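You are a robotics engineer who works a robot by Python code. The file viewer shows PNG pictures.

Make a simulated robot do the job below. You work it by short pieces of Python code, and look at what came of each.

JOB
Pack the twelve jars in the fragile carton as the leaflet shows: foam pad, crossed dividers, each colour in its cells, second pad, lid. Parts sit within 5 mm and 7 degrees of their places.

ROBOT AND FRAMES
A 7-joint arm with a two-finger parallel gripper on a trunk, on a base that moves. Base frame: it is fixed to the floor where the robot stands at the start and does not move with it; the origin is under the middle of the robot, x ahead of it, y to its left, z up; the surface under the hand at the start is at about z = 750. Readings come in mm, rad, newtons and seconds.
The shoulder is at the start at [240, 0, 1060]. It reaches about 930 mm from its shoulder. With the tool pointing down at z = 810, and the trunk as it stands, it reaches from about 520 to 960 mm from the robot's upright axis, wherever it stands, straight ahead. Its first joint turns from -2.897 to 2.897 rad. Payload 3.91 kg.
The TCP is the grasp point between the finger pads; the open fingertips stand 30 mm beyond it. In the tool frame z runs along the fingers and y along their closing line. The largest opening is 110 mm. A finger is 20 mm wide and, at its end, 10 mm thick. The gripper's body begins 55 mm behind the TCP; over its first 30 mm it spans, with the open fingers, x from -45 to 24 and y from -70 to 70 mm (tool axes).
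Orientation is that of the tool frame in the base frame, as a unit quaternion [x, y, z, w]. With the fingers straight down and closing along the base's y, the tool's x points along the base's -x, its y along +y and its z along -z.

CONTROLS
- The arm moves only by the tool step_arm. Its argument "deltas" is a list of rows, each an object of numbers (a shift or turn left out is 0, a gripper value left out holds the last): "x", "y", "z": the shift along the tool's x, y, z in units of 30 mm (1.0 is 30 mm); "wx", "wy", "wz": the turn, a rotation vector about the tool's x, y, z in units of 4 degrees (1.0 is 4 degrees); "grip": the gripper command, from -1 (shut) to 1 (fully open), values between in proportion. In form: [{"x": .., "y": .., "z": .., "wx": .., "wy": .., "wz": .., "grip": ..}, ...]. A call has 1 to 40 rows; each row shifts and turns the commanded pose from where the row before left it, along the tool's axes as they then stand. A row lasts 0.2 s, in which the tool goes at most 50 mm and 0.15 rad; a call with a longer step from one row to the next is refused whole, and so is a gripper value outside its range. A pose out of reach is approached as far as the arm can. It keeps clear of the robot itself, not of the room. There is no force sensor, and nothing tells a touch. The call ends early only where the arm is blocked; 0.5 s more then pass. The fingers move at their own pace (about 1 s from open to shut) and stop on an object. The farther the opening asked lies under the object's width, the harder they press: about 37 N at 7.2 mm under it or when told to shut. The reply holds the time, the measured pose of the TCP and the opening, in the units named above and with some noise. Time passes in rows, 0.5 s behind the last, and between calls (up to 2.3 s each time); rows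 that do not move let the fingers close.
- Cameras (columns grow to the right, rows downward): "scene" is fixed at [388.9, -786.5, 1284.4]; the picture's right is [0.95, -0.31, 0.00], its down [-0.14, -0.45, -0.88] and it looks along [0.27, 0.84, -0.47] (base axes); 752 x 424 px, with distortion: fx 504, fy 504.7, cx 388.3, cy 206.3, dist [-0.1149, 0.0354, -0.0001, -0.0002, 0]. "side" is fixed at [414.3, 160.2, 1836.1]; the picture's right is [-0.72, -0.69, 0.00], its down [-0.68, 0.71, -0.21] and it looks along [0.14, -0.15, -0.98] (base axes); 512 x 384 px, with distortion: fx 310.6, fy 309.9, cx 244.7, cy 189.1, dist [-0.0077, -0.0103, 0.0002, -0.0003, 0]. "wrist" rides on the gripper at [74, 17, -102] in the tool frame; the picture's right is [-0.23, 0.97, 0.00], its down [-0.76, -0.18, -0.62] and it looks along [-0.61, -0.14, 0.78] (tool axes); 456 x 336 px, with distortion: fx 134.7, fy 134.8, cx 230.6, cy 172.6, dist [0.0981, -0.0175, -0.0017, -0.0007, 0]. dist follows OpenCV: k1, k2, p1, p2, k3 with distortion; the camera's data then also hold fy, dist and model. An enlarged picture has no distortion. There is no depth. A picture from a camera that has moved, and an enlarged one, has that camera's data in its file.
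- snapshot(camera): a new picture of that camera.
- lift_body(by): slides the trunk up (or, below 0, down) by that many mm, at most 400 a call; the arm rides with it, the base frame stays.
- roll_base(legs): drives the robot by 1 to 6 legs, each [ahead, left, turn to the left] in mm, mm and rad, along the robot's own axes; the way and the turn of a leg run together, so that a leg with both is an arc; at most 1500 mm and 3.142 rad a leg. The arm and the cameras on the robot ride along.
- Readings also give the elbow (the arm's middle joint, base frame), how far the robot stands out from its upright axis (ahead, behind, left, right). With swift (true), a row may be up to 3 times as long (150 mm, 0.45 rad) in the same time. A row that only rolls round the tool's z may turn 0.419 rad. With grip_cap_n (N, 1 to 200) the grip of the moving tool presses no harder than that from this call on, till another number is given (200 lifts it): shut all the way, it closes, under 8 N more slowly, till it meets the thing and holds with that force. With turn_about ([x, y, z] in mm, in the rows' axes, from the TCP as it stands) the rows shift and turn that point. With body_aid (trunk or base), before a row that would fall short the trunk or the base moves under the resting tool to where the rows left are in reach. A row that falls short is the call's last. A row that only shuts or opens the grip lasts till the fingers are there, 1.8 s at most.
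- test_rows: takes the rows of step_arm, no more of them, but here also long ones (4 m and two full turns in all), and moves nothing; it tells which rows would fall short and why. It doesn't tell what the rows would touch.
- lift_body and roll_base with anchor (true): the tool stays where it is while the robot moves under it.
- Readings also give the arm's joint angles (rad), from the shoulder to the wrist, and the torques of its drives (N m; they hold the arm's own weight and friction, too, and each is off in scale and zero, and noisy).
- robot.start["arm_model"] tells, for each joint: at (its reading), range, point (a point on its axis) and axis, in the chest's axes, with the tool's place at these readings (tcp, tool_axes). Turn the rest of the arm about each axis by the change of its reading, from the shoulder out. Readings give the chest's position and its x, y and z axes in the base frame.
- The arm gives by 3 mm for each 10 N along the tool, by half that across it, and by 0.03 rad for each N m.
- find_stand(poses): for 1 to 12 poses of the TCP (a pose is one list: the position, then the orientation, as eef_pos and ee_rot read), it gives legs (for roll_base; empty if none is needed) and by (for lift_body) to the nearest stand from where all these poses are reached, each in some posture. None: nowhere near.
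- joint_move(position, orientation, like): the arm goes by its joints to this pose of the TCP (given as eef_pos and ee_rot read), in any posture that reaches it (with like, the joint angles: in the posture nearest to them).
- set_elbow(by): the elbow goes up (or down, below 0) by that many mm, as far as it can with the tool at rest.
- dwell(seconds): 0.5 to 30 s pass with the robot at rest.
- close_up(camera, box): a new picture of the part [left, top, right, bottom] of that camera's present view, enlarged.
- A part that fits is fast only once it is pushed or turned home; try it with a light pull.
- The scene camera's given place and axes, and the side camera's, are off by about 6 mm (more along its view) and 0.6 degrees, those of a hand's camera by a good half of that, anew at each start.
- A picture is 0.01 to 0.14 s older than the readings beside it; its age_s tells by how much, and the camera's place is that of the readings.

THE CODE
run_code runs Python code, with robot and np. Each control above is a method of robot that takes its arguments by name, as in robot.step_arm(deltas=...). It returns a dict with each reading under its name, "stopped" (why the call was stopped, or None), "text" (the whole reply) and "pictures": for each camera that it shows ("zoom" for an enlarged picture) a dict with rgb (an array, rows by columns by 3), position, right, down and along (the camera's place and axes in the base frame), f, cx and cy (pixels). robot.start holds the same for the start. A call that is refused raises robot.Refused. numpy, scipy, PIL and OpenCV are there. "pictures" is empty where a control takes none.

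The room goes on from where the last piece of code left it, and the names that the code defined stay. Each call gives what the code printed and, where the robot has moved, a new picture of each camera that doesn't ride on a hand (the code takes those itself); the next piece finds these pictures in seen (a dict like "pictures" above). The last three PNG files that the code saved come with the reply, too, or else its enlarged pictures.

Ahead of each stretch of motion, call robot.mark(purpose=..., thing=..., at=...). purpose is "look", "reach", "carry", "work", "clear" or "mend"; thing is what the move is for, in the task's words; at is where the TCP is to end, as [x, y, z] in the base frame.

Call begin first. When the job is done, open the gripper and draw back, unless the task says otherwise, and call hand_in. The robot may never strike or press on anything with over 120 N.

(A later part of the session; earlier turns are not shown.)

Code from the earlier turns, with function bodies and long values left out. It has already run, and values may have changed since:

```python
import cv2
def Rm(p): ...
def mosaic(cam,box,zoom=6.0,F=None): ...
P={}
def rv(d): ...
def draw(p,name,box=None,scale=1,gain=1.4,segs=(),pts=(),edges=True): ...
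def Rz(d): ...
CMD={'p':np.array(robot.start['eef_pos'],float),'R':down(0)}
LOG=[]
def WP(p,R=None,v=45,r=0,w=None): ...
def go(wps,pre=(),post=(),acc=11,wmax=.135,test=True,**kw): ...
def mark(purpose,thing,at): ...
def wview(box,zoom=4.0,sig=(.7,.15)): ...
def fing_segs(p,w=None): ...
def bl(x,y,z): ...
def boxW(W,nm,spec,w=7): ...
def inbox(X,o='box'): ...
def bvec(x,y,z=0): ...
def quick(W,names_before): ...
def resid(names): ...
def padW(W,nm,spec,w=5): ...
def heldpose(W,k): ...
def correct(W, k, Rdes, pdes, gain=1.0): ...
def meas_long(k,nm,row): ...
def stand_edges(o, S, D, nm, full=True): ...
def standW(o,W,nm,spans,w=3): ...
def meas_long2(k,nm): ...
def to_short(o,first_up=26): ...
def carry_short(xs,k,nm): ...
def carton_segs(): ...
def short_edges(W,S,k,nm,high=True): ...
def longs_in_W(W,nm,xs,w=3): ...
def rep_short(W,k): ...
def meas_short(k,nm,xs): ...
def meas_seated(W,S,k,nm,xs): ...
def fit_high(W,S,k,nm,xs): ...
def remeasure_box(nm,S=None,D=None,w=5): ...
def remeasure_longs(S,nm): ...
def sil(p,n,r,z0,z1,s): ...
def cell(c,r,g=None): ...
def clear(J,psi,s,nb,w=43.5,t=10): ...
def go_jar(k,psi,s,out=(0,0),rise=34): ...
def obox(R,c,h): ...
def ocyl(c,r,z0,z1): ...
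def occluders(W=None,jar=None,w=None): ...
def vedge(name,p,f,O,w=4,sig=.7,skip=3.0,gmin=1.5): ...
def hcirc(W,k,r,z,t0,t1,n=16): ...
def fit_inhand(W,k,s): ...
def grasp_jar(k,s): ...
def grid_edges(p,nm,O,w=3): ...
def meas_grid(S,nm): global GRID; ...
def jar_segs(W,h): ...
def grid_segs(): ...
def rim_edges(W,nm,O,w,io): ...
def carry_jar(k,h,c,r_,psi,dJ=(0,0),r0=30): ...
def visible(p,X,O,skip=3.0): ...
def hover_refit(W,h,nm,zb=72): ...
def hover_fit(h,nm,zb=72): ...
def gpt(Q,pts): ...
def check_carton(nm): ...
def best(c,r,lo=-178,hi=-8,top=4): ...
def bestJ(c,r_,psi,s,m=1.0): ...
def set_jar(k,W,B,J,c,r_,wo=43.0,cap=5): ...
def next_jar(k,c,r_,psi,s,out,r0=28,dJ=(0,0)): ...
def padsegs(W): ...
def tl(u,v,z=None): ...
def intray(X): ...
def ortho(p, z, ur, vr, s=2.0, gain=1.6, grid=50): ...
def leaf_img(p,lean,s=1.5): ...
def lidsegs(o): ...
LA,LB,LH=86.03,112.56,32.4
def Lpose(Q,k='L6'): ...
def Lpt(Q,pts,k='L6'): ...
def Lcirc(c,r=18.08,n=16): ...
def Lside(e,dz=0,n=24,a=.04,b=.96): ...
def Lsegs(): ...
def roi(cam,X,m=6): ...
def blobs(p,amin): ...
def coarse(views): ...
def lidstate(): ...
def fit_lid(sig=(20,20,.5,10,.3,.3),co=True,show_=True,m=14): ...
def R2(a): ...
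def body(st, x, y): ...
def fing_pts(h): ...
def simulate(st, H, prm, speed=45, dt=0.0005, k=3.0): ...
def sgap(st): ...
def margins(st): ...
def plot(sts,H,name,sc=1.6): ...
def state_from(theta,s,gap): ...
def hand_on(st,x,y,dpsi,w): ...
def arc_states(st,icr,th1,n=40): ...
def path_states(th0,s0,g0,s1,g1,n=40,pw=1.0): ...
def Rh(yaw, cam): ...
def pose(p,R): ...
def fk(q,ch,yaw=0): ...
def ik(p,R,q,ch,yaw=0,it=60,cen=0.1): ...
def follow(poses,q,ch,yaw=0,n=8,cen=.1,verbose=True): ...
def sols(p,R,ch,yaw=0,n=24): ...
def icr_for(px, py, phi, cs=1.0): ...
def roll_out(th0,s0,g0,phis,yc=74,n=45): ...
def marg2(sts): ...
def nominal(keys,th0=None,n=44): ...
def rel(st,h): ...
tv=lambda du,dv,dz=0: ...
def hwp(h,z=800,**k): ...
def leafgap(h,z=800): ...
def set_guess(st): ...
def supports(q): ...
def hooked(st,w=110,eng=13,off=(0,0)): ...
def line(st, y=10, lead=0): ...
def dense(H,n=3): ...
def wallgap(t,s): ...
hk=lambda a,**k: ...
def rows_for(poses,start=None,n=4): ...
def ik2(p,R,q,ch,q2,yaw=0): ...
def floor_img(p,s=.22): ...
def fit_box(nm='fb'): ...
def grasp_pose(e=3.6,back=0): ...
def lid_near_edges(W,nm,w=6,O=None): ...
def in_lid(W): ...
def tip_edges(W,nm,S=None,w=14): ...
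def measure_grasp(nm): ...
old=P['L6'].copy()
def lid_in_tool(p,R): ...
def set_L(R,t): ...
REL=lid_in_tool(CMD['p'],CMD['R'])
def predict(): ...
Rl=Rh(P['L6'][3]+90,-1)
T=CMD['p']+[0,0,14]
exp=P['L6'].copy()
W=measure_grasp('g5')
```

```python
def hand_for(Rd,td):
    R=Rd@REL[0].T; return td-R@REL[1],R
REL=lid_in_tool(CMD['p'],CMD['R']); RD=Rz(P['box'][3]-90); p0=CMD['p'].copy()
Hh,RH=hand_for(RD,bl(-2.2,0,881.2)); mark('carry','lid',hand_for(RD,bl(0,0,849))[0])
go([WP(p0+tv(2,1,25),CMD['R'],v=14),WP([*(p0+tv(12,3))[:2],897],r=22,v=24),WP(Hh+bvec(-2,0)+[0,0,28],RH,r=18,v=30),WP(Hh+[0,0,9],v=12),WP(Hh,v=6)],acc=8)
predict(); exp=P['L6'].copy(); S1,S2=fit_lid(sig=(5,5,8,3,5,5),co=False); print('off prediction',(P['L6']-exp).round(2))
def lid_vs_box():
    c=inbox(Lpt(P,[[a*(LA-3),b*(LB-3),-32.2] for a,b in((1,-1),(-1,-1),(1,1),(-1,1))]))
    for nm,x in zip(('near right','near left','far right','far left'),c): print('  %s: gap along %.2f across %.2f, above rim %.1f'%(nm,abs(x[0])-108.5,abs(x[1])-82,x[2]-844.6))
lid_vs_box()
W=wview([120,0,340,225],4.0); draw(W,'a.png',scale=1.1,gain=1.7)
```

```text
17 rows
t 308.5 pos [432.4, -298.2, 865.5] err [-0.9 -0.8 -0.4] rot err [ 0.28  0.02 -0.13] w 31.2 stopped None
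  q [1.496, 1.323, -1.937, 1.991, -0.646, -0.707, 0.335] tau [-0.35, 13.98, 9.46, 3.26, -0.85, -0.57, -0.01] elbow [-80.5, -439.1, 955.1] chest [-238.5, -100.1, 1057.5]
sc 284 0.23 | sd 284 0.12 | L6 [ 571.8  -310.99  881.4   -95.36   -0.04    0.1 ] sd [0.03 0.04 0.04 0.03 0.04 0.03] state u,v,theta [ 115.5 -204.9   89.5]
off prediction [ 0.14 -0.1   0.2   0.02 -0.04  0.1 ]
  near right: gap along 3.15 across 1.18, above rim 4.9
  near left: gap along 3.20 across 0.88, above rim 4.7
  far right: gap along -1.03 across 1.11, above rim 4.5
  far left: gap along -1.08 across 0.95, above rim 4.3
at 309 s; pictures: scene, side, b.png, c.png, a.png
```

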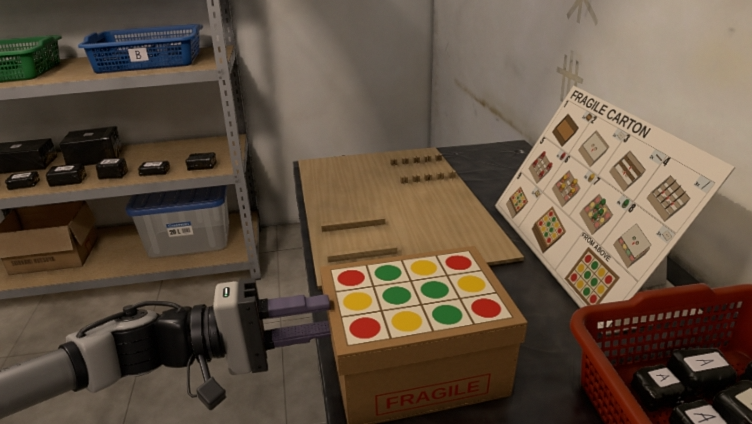

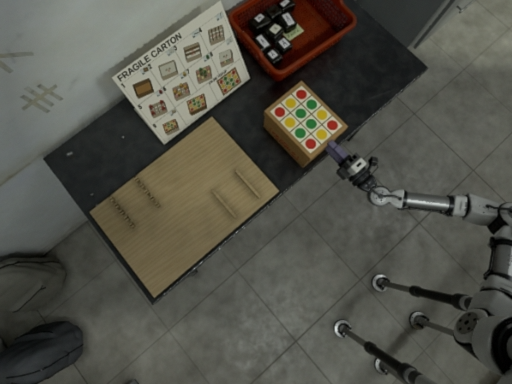

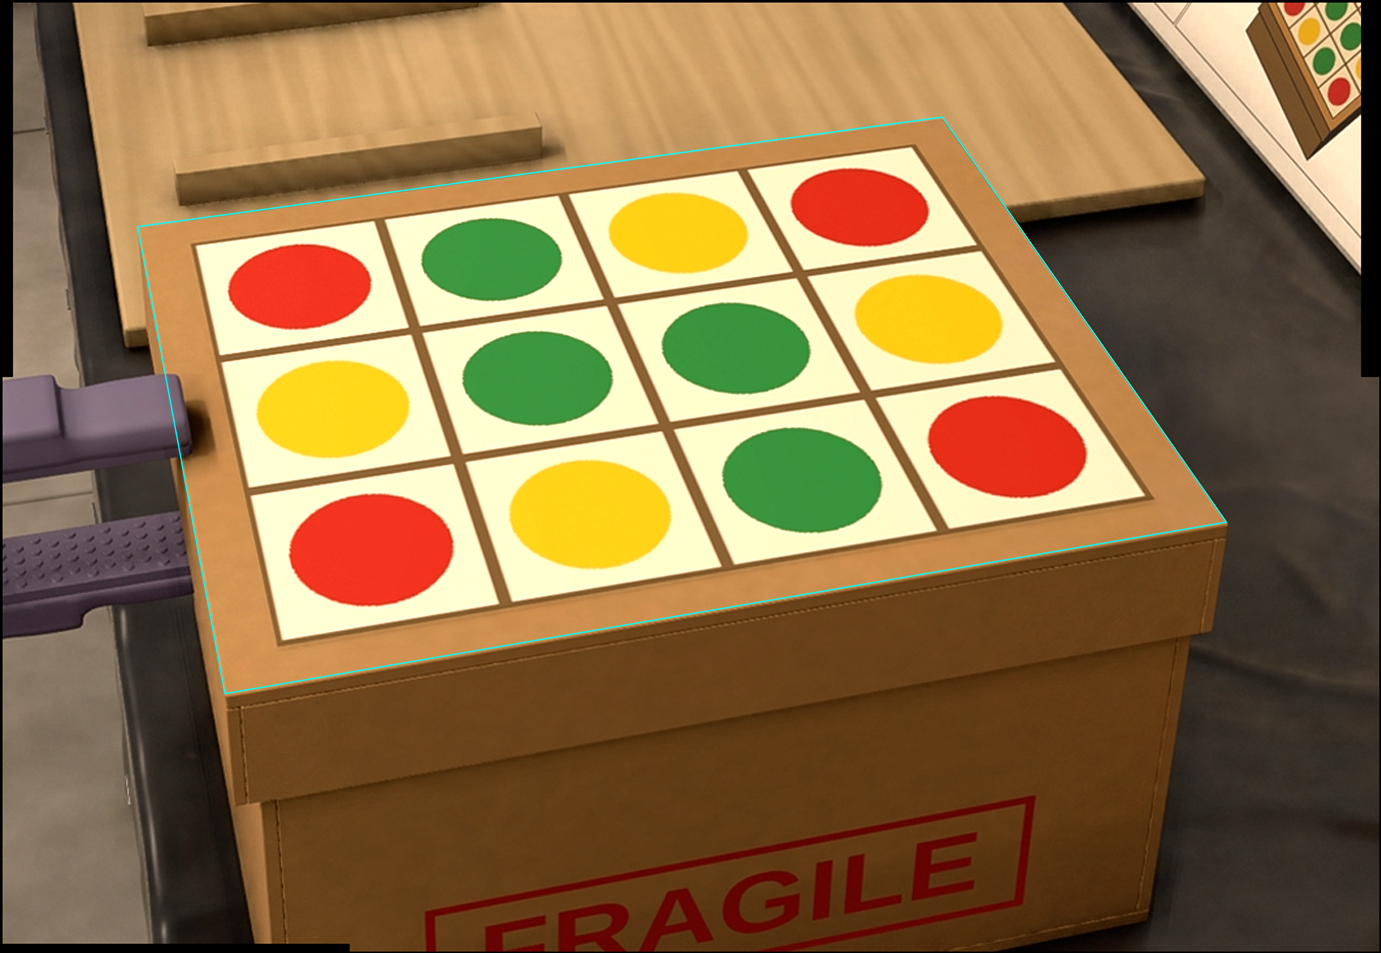

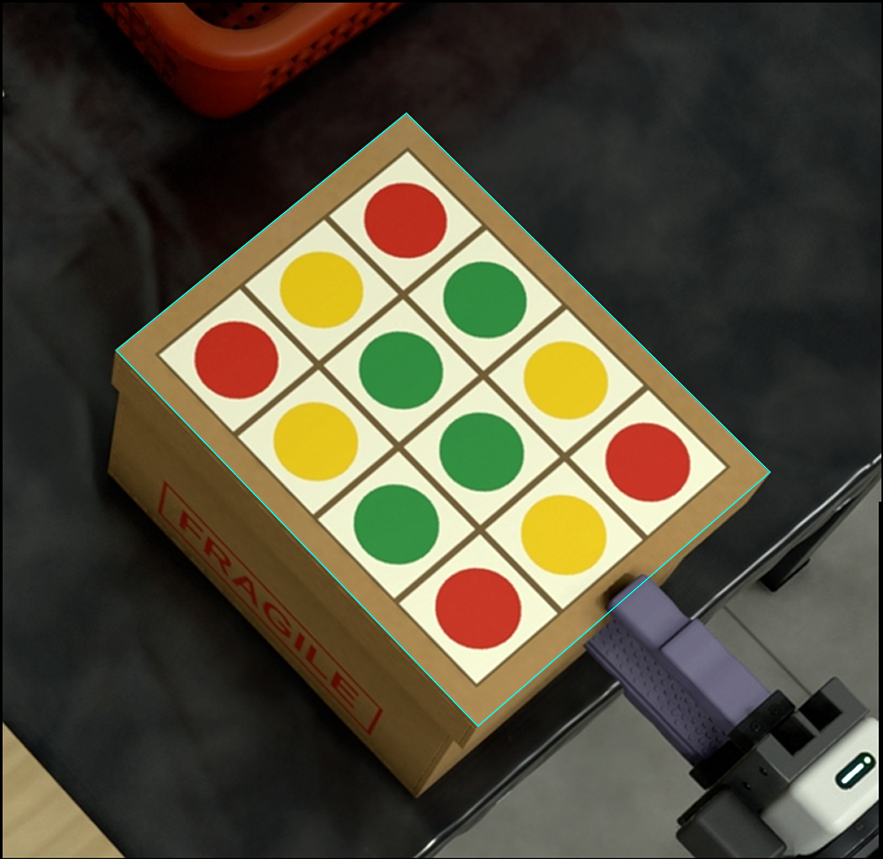

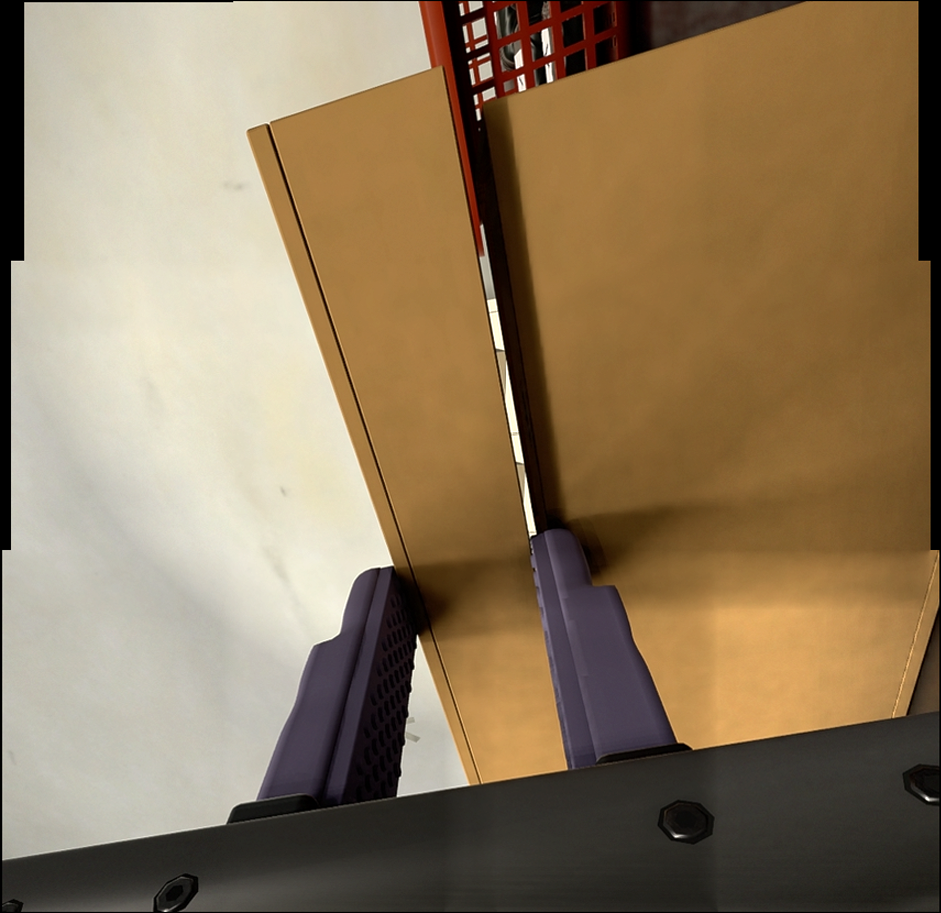

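```python
REL=lid_in_tool(CMD['p'],CMD['R']); T=CMD['p']+bvec(2.2,0.05)+[0,0,-3.0]; mark('carry','lid',T+[0,0,-29])
go([WP(T,v=2.5)]); predict(); S1,S2=fit_lid(sig=(3,3,3,2,2,2),co=False,show_=False); lid_vs_box()
W=wview([150,0,300,160],6.0); draw(W,'a.png',scale=1.0,gain=1.7)
```

```text
2 rows
t 309.2 pos [434.3, -297.5, 863.2] err [-1.2  0.1  0.3] rot err [ 0.28  0.02 -0.13] w 31.2 stopped None
  q [1.492, 1.312, -1.937, 1.981, -0.656, -0.703, 0.337] tau [-0.31, 13.8, 9.18, 2.94, -0.78, -0.57, -0.05] elbow [-81.0, -440.6, 953.4] chest [-238.4, -100.1, 1057.5]
sc 284 0.22 | sd 285 0.12 | L6 [ 573.55 -310.93  878.    -95.36   -0.06    0.08] sd [0.03 0.04 0.04 0.03 0.04 0.03] state u,v,theta [ 117.2 -204.7   89.5]
  near right: gap along 1.39 across 0.97, above rim 1.4
  near left: gap along 1.45 across 1.09, above rim 1.2
  far right: gap along 0.73 across 0.89, above rim 1.2
  far left: gap along 0.67 across 1.17, above rim 1.0
at 309 s; pictures: scene, side, a.png
```

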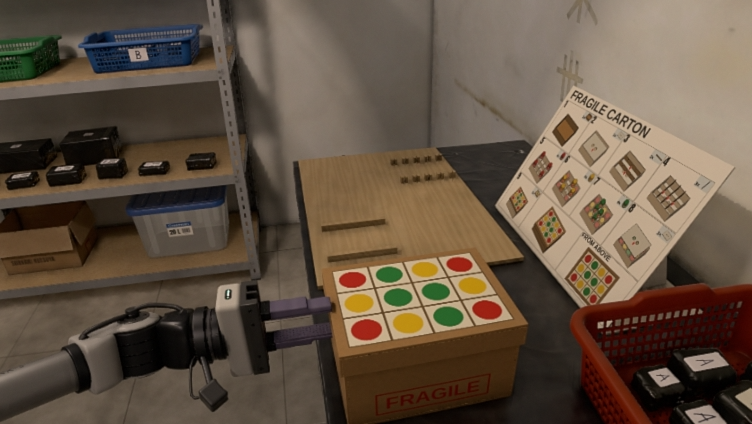

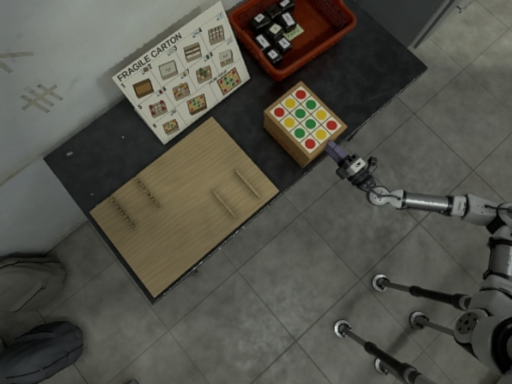

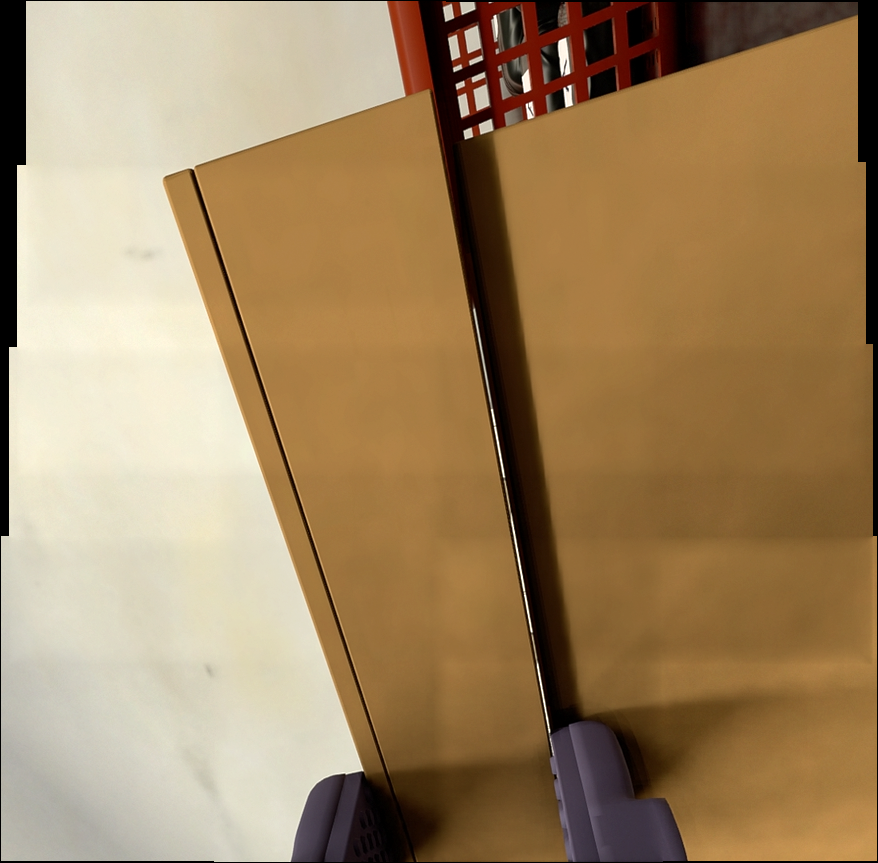

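```python
T=CMD['p']+bvec(0.25,0)+[0,0,-9.0]; go([WP(T,v=3.5)]); P['L6'][2]-=9; S1,S2=fit_lid(sig=(3,3,3,2,2,2),co=False,show_=False); lid_vs_box()
W=wview([150,0,300,160],6.0); draw(W,'a.png',scale=1.0,gain=1.7)
```

```text
3 rows
t 310.1 pos [434.2, -296.0, 854.2] err [-1.6  1.6  0.3] rot err [ 0.34  0.07 -0.08] w 31.2 stopped None
  q [1.492, 1.293, -1.944, 1.969, -0.679, -0.698, 0.342] tau [0.06, 13.83, 9.06, 3.2, -0.88, -0.49, 0.0] elbow [-79.0, -437.7, 946.9] chest [-238.5, -100.1, 1057.5]
sc 284 0.23 | sd 285 0.11 | L6 [ 573.8  -310.53  869.93  -95.36   -0.04    0.09] sd [0.03 0.04 0.04 0.03 0.04 0.03] state u,v,theta [ 117.4 -204.2   89.5]
  near right: gap along 1.19 across 0.54, above rim -6.6
  near left: gap along 1.25 across 1.52, above rim -6.8
  far right: gap along 0.93 across 0.46, above rim -7.0
  far left: gap along 0.87 across 1.60, above rim -7.1
at 310 s; pictures: scene, side, a.png
```

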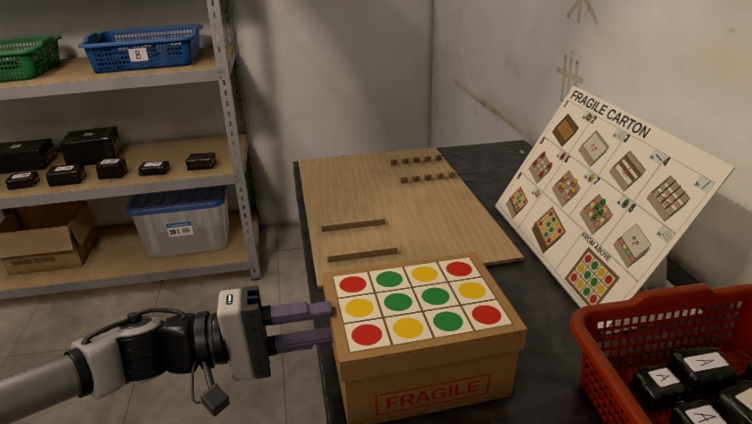

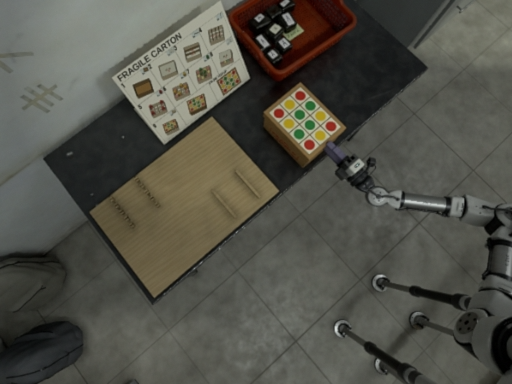

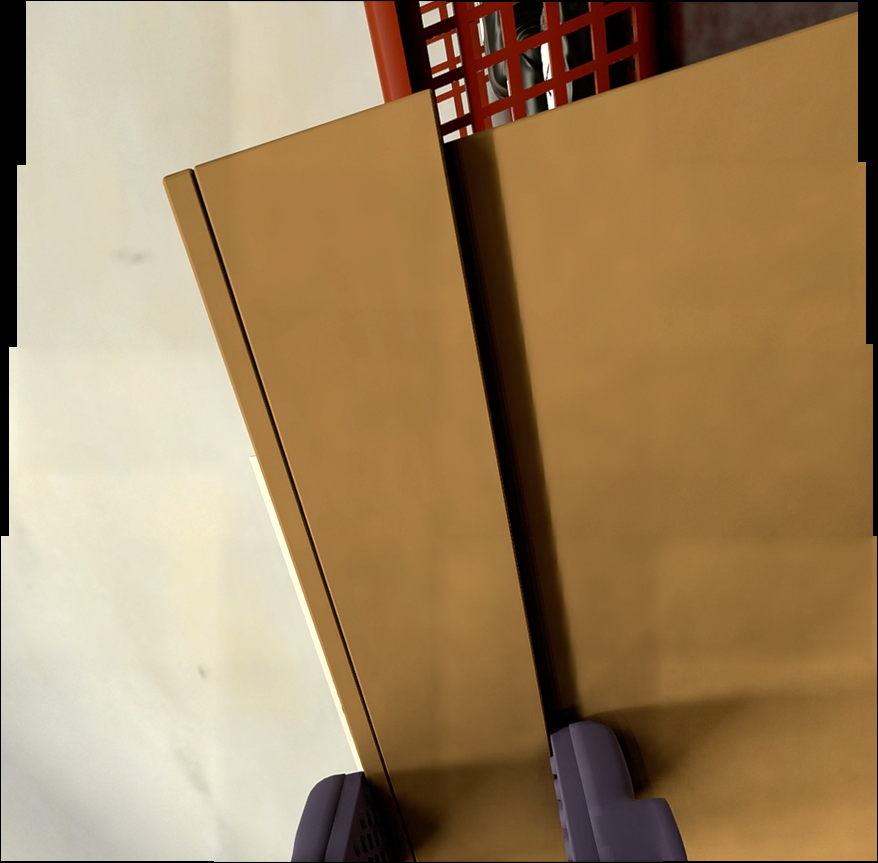

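```python
T=CMD['p']+bvec(-0.1,-0.6)+[0,0,-21.8]; mark('work','lid',T); go([WP(T+[0,0,5],v=7),WP(T,v=3.5)]); P['L6'][2]-=21; S1,S2=fit_lid(sig=(3,3,3,2,2,2),co=False,show_=True); lid_vs_box()
W=wview([150,0,300,160],6.0); draw(W,'a.png',scale=1.0,gain=1.7)
```

```text
5 rows
t 311.4 pos [435.2, -299.1, 831.9] err [-0.4 -0.9 -0.2] rot err [ 0.27 -0.21 -0.13] w 31.2 stopped None
  q [1.497, 1.237, -1.96, 1.927, -0.754, -0.675, 0.365] tau [0.26, 13.41, 7.93, 2.73, -0.39, -0.45, -0.1] elbow [-83.6, -431.4, 927.1] chest [-238.6, -100.0, 1057.6]
sc 284 0.2 | sd 285 0.11 | L6 [ 574.28 -311.19  849.05  -95.3    -0.05   -0.03] sd [0.03 0.04 0.04 0.03 0.04 0.03] state u,v,theta [ 118.  -204.8   89.5]
  near right: gap along 0.50 across 1.25, above rim -27.7
  near left: gap along 0.72 across 0.81, above rim -27.9
  far right: gap along 1.62 across 0.96, above rim -27.6
  far left: gap along 1.40 across 1.10, above rim -27.8
at 311 s; pictures: scene, side, b.png, c.png, a.png
```

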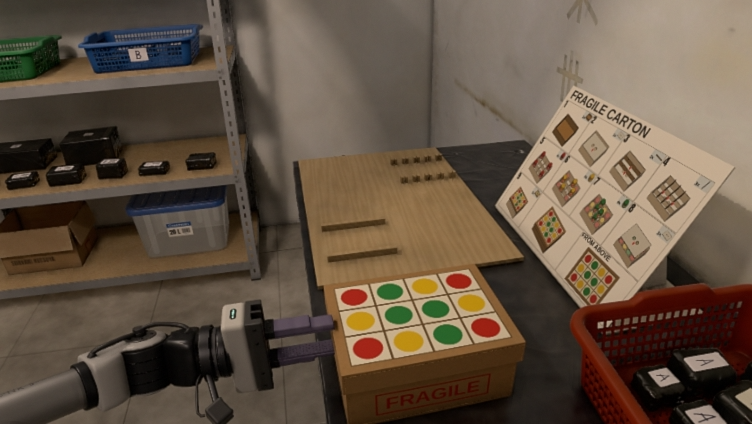

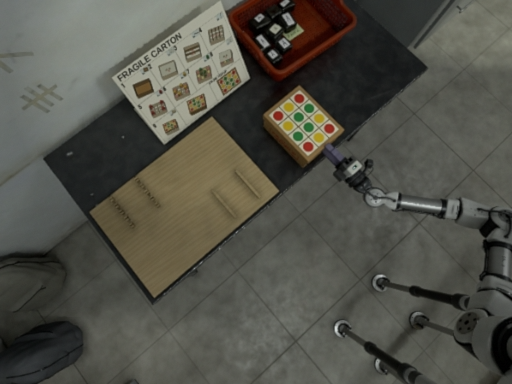

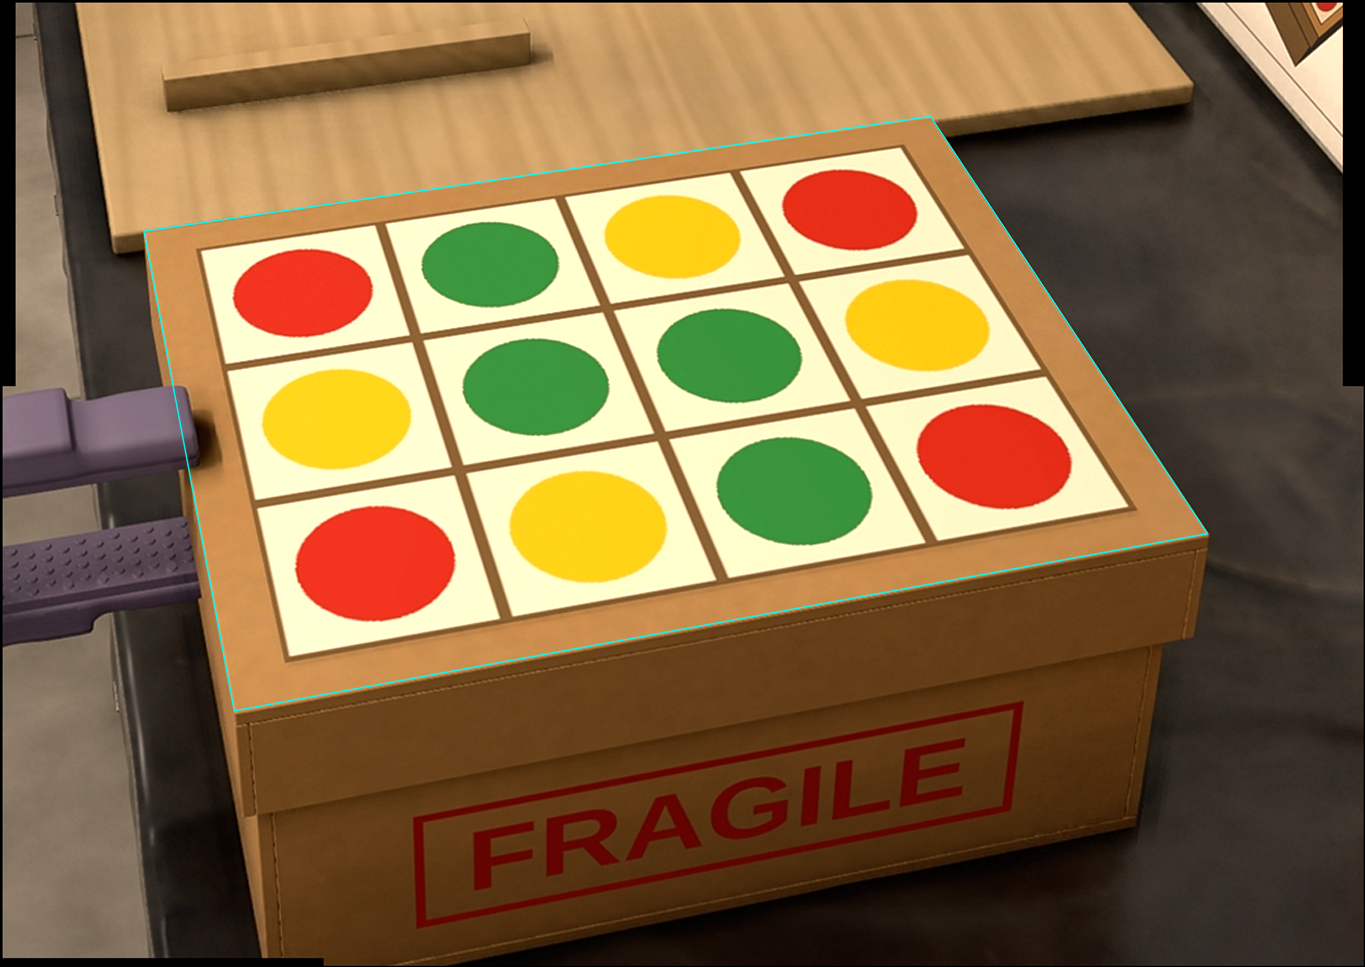

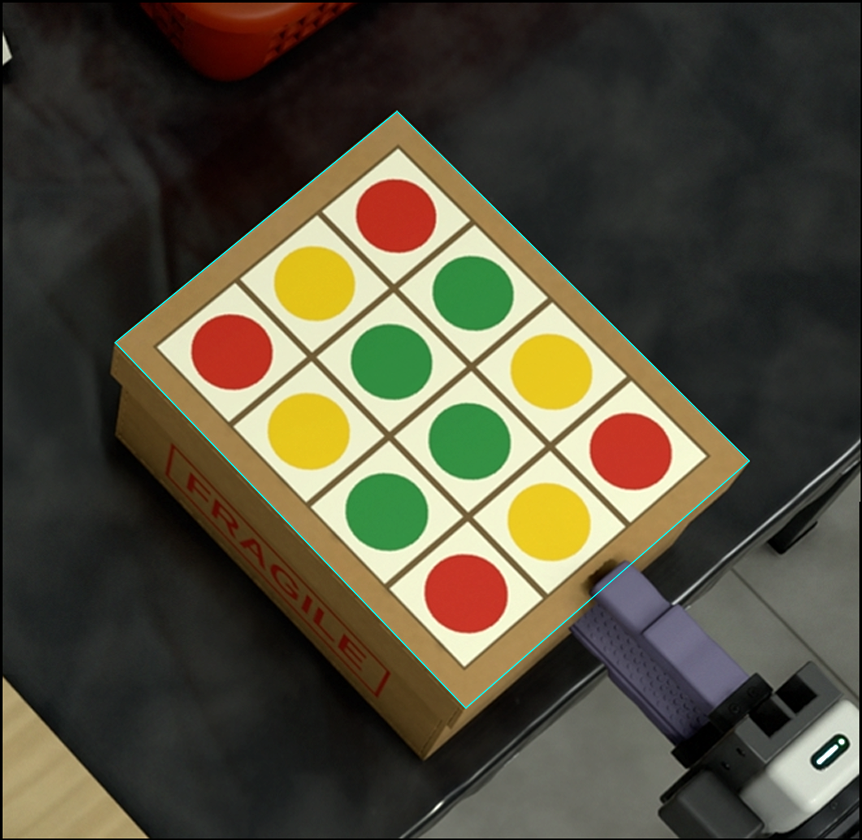

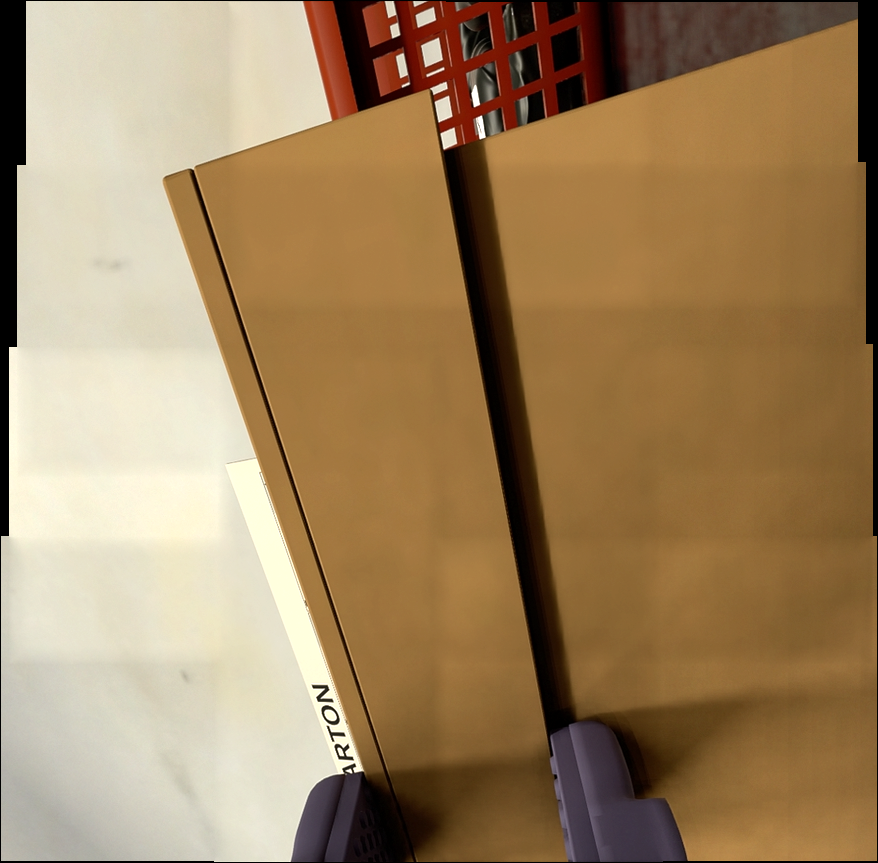

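```python
pS,RS=CMD['p'].copy(),CMD['R'].copy(); Rp=RS@rv([-0.75,0,0]); tip=pS+30*RS[:,2]; T=tip+[0,0,-2.4]-30*Rp[:,2]
mark('work','lid',T); go([WP(T,Rp,v=1.6)]); S1,S2=fit_lid(sig=(3,3,3,2,2,2),co=False,show_=False); lid_vs_box()
go([WP(pS+[0,0,2.2],RS,v=2.5)]); S1,S2=fit_lid(sig=(3,3,3,2,2,2),co=False,show_=False); lid_vs_box()
S=mosaic('scene',[320,330,530,424],4.0); segs=[np.array([bl(a*108.5,-82,750.0) for a in(-1,1)]),np.array([bl(108.5,-82,z) for z in(750,815)]),np.array([bl(-108.5,-82,z) for z in(750,815)])]
draw(S,'b.png',scale=1.5,gain=1.9,segs=segs)
```

```text
2 rows
t 311.9 pos [435.1, -299.1, 831.9] err [-0.5 -0.9  1.8] rot err [ 0.21 -0.73  0.1 ] w 31.2 stopped None
  q [1.496, 1.239, -1.96, 1.927, -0.749, -0.675, 0.363] tau [0.27, 12.04, 5.84, 2.19, -0.15, 0.06, -0.24] elbow [-83.6, -431.4, 927.1] chest [-239.0, -99.9, 1057.7]
sc 284 0.18 | sd 285 0.17 | L6 [ 574.27 -311.21  848.97  -95.3    -0.01   -0.07] sd [0.03 0.04 0.04 0.03 0.04 0.03] state u,v,theta [ 118.  -204.9   89.5]
  near right: gap along 0.49 across 1.25, above rim -28.0
  near left: gap along 0.70 across 0.81, above rim -28.0
  far right: gap along 1.63 across 0.97, above rim -27.7
  far left: gap along 1.42 across 1.09, above rim -27.7
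2 rows
t 312.7 pos [435.3, -297.3, 833.7] err [-0.3  0.9 -0.6] rot err [ 0.17  0.14 -0.13] w 31.2 stopped None
  q [1.497, 1.246, -1.962, 1.934, -0.738, -0.679, 0.354] tau [-0.34, 14.22, 9.18, 3.51, -0.79, -0.43, -0.06] elbow [-80.1, -431.9, 926.3] chest [-238.5, -100.1, 1057.4]
sc 284 0.21 | sd 284 0.16 | L6 [ 573.37 -311.2   849.56  -95.34   -0.3     0.09] sd [0.03 0.04 0.04 0.03 0.04 0.03] state u,v,theta [ 117.1 -204.9   89.5]
  near right: gap along 1.52 across 1.42, above rim -26.7
  near left: gap along 1.63 across 0.64, above rim -27.6
  far right: gap along 0.60 across 1.28, above rim -26.9
  far left: gap along 0.49 across 0.78, above rim -27.8
at 313 s; pictures: scene, side, b.png
```

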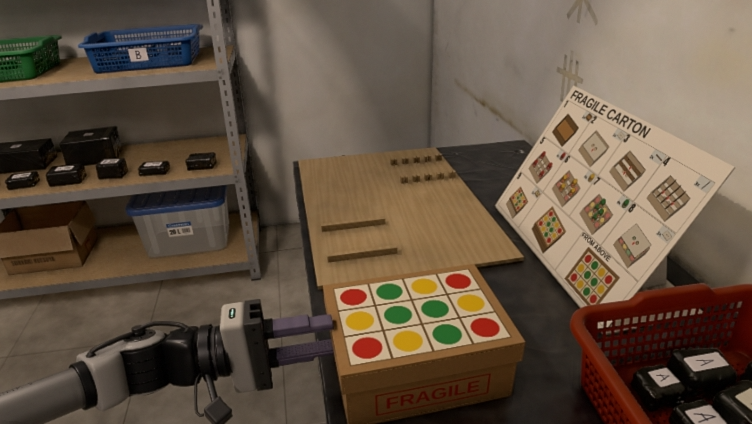

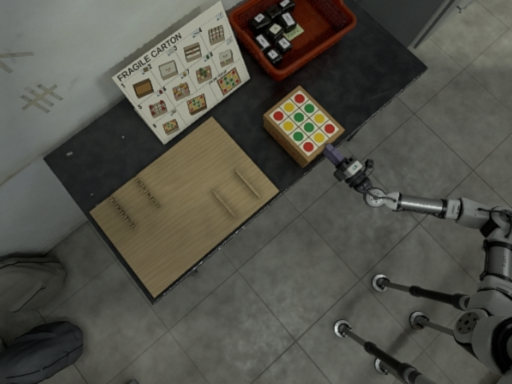

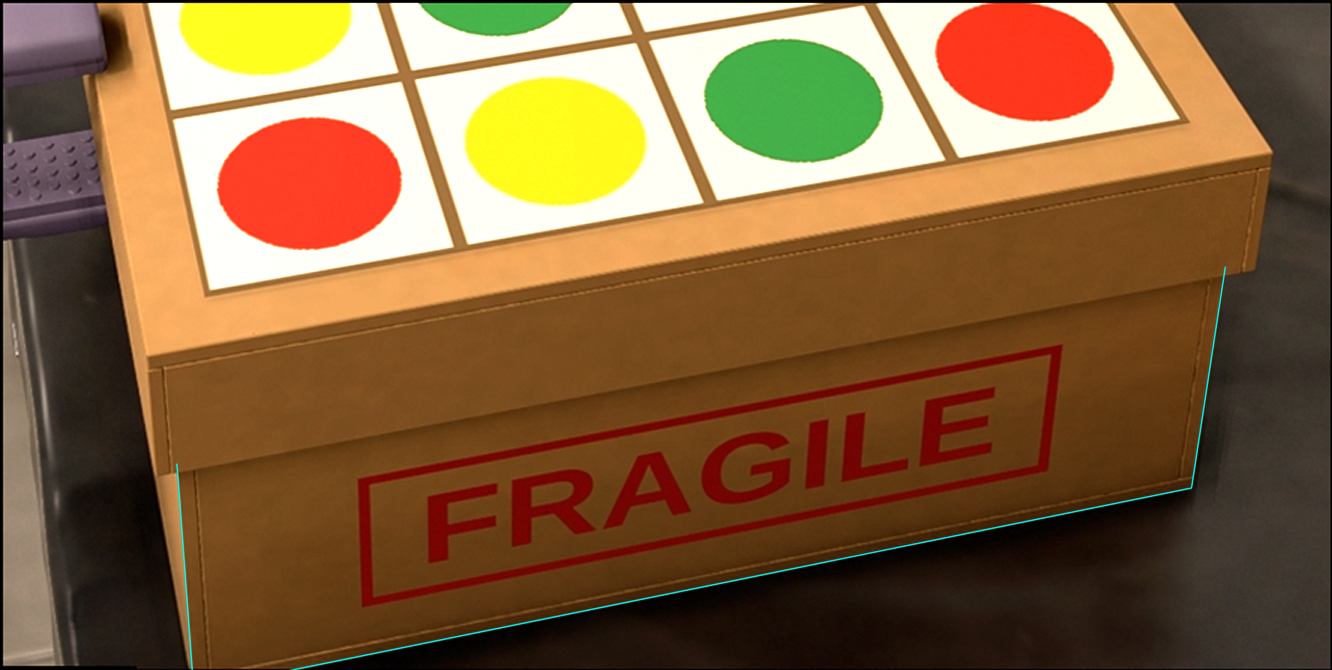

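```python
def wrench(r,r0,full=False):
    q=np.array(r['joint angles']); p1,R1,ps,ax=fk(q,r['chest position']); tip=p1+28.5*R1[:,2]
    Jv=np.cross(ax,tip-ps)/1000; d=np.array(r['joint torques'])-np.array(r0['joint torques']); w=1/np.array([.3,.4,.3,.25,.08,.08,.04])
    A=np.c_[Jv,ax]; A=np.vstack([A*w[:,None],np.diag([1/5,1/5,1/100,1/.4,1/.4,1/.4])]); f=np.linalg.lstsq(A,np.r_[d*w,np.zeros(6)],rcond=None)[0]; return f.round(2)
L=[l[1] for l in LOG[-6:]]
for r_ in L: print(r_['t'],wrench(r_,L[2]))
print(wrench(L[4],L[5]))
```

```text
308.5 [ 1.24  0.53  0.69  0.01  0.16 -0.22]
309.2 [ 1.78  0.33 -0.07 -0.03  0.13 -0.24]
310.1 [0. 0. 0. 0. 0. 0.]
311.4 [-0.25  0.22 -1.53 -0.05  0.43 -0.29]
311.9 [-0.94  0.32 -5.49 -0.2   0.24 -0.06]
312.7 [ 0.41  0.65  0.89 -0.02  0.38 -0.15]
[-1.36 -0.33 -6.39 -0.18 -0.14  0.09]
at 313 s; pictures: none, as the robot has not moved
```

```python
R0read=L[5]
def press(d,pitch,v=3.5):
    Rp=RS@rv([-pitch,0,0]); T=tip+[0,0,-d]-30*Rp[:,2]; mark('work','lid',T); r=go([WP(T,Rp,v=v)]); print('wrench',wrench(r,R0read))
    fit_lid(sig=(3,3,3,2,2,2),co=False,show_=False); lid_vs_box()
press(6.0,1.3)
```

```text
3 rows
t 313.5 pos [433.7, -298.5, 832.9] err [-1.9 -0.3  6.1] rot err [ 0.16 -1.16 -0.01] w 31.2 stopped None
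  q [1.497, 1.237, -1.962, 1.927, -0.747, -0.674, 0.358] tau [-0.18, 11.12, 3.29, 0.89, 0.53, 0.3, -0.16] elbow [-83.1, -435.2, 926.0] chest [-240.0, -99.3, 1057.3]
wrench [  0.65  -0.23 -11.58  -0.13  -0.31  -0.09]
sc 284 0.18 | sd 285 0.17 | L6 [ 573.69 -310.98  848.3   -95.29    0.03   -0.04] sd [0.03 0.04 0.04 0.03 0.04 0.03] state u,v,theta [ 117.4 -204.7   89.4]
  near right: gap along 1.09 across 1.08, above rim -28.6
  near left: gap along 1.34 across 0.98, above rim -28.5
  far right: gap along 1.03 across 0.74, above rim -28.5
  far left: gap along 0.78 across 1.32, above rim -28.4
at 314 s; pictures: scene, side, 1318_zoom.png, 1319_zoom.png, 1320_zoom.png
```

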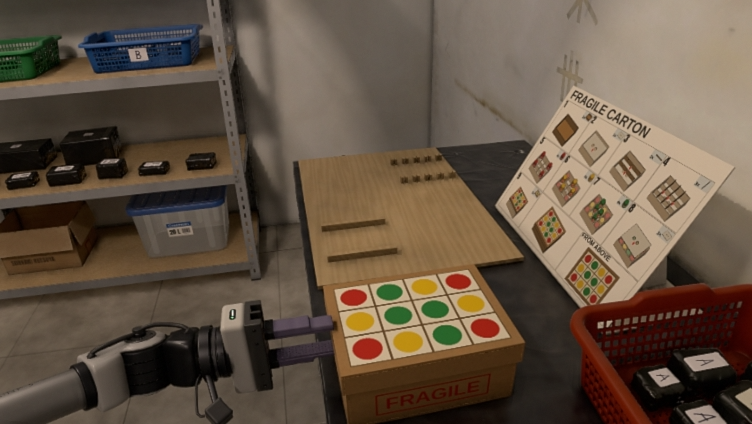

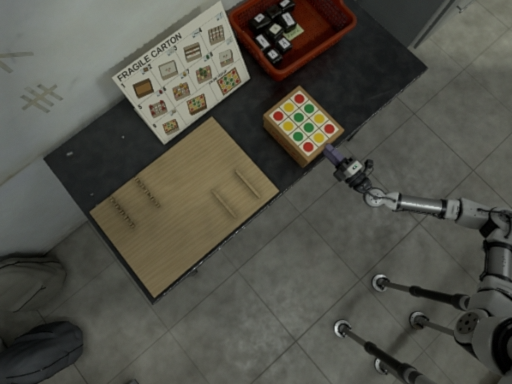

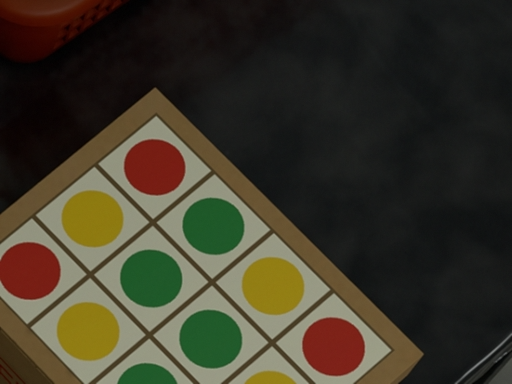

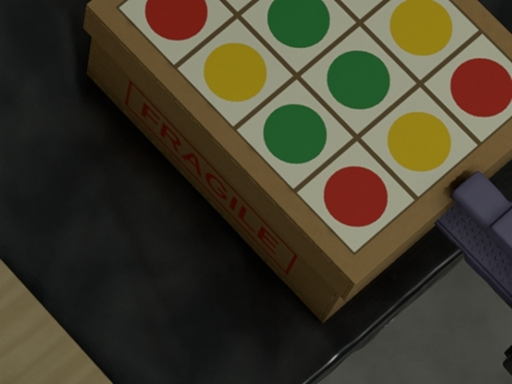

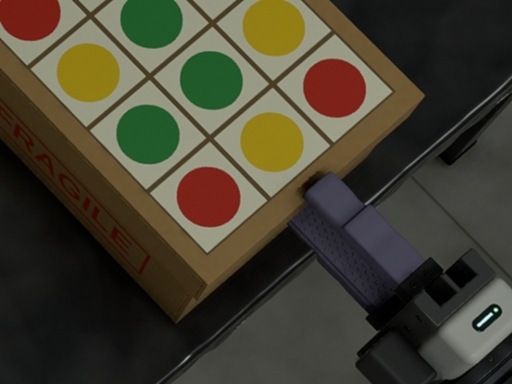

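```python
T=pS+[0,0,3.0]; mark('work','lid',T); r=go([WP(T,RS,v=4)]); print('wrench',wrench(r,R0read))
S1,S2=fit_lid(sig=(3,3,3,2,2,2),co=False,show_=False); lid_vs_box()
S=mosaic('scene',[320,330,530,424],4.0); draw(S,'b.png',scale=1.5,gain=1.9,segs=segs)
W=wview([150,0,300,160],6.0); draw(W,'a.png',scale=1.0,gain=1.7)
```

```text
3 rows
t 314.6 pos [434.8, -298.1, 833.9] err [-0.8  0.1 -1.2] rot err [-0.13 -0.13 -0.08] w 31.2 stopped None
  q [1.499, 1.246, -1.962, 1.934, -0.752, -0.679, 0.361] tau [0.21, 13.23, 9.24, 3.42, -0.89, -0.44, 0.02] elbow [-80.4, -432.7, 932.6] chest [-237.9, -100.1, 1056.6]
wrench [-1.03 -0.48 -0.69  0.05 -0.37  0.17]
sc 284 0.23 | sd 285 0.11 | L6 [ 573.5  -310.64  851.28  -95.25   -0.4    -0.31] sd [0.03 0.04 0.04 0.03 0.04 0.03] state u,v,theta [ 117.1 -204.4   89.4]
  near right: gap along 1.07 across 1.07, above rim -25.6
  near left: gap along 1.44 across 0.99, above rim -26.7
  far right: gap along 1.04 across 0.57, above rim -24.3
  far left: gap along 0.67 across 1.49, above rim -25.4
at 315 s; pictures: scene, side, b.png, a.png
```

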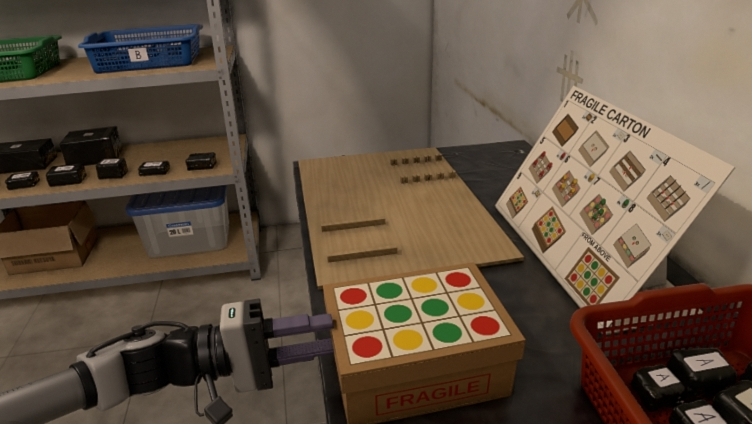

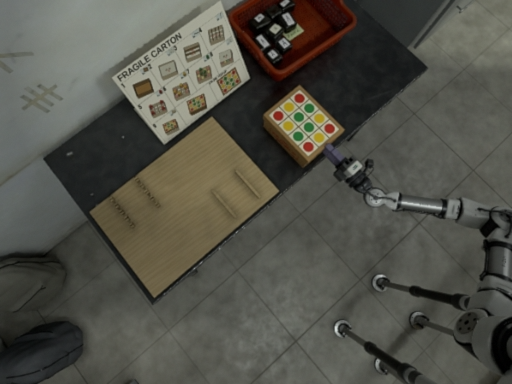

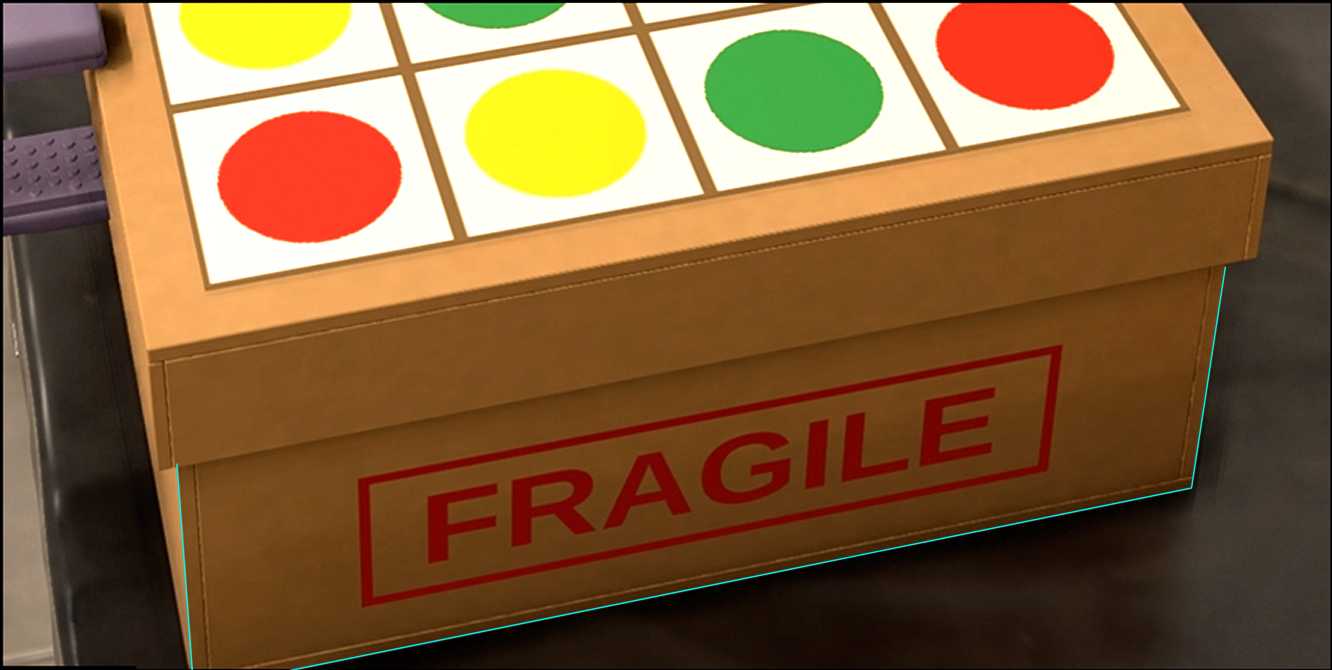

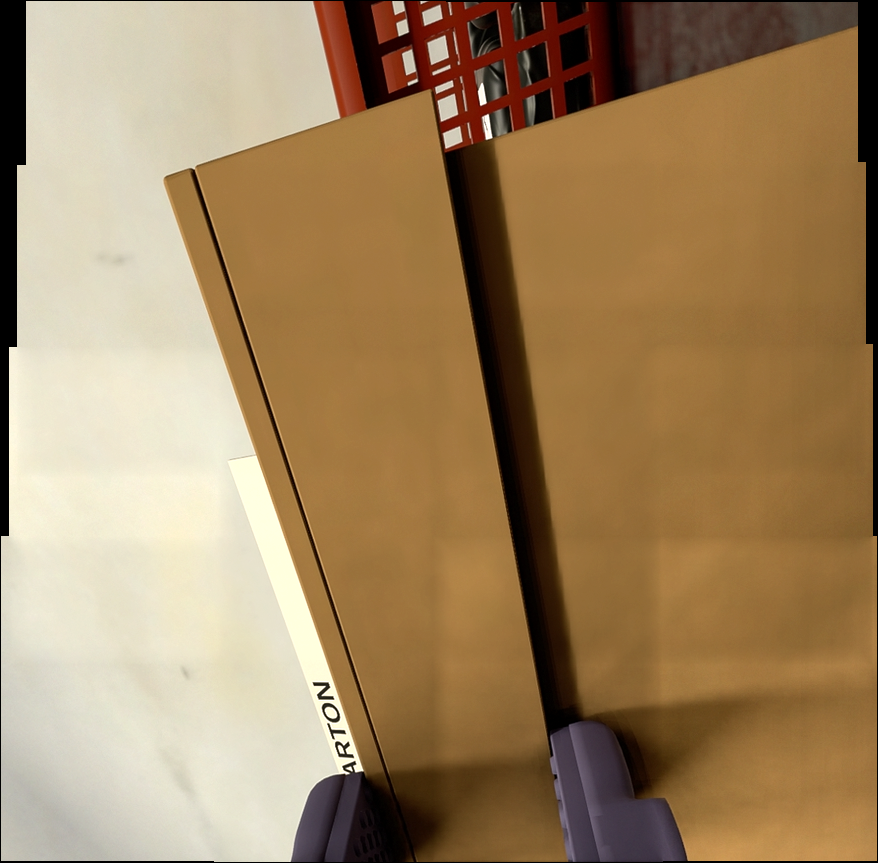

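```python
T=CMD['p']+bvec(0.3,-0.3)+[0,0,28.0]; mark('work','lid',T); r=go([WP(T,RS,v=9)]); print('wrench',wrench(r,R0read))
P['L6'][2]+=28; S1,S2=fit_lid(sig=(3,3,3,2,2,2),co=False,show_=False); lid_vs_box()
W=wview([150,0,300,160],6.0); draw(W,'a.png',scale=1.0,gain=1.7)
```

```text
4 rows
t 315.6 pos [434.5, -300.0, 861.9] err [-1.4 -1.5 -1.2] rot err [-0.08 -0.19 -0.02] w 31.2 stopped None
  q [1.497, 1.3, -1.932, 1.977, -0.667, -0.693, 0.328] tau [-0.02, 14.05, 9.09, 3.4, -0.91, -0.45, -0.03] elbow [-81.5, -439.5, 950.8] chest [-238.0, -100.1, 1056.7]
wrench [-0.69 -0.48 -0.48 -0.   -0.28  0.16]
sc 284 0.23 | sd 284 0.12 | L6 [ 573.54 -311.41  878.55  -95.32   -0.36   -0.37] sd [0.03 0.04 0.04 0.03 0.04 0.03] state u,v,theta [ 117.3 -205.1   89.5]
  near right: gap along 1.03 across 1.67, above rim 1.5
  near left: gap along 1.21 across 0.38, above rim 0.5
  far right: gap along 1.09 across 1.43, above rim 3.0
  far left: gap along 0.91 across 0.63, above rim 2.1
at 316 s; pictures: scene, side, a.png
```

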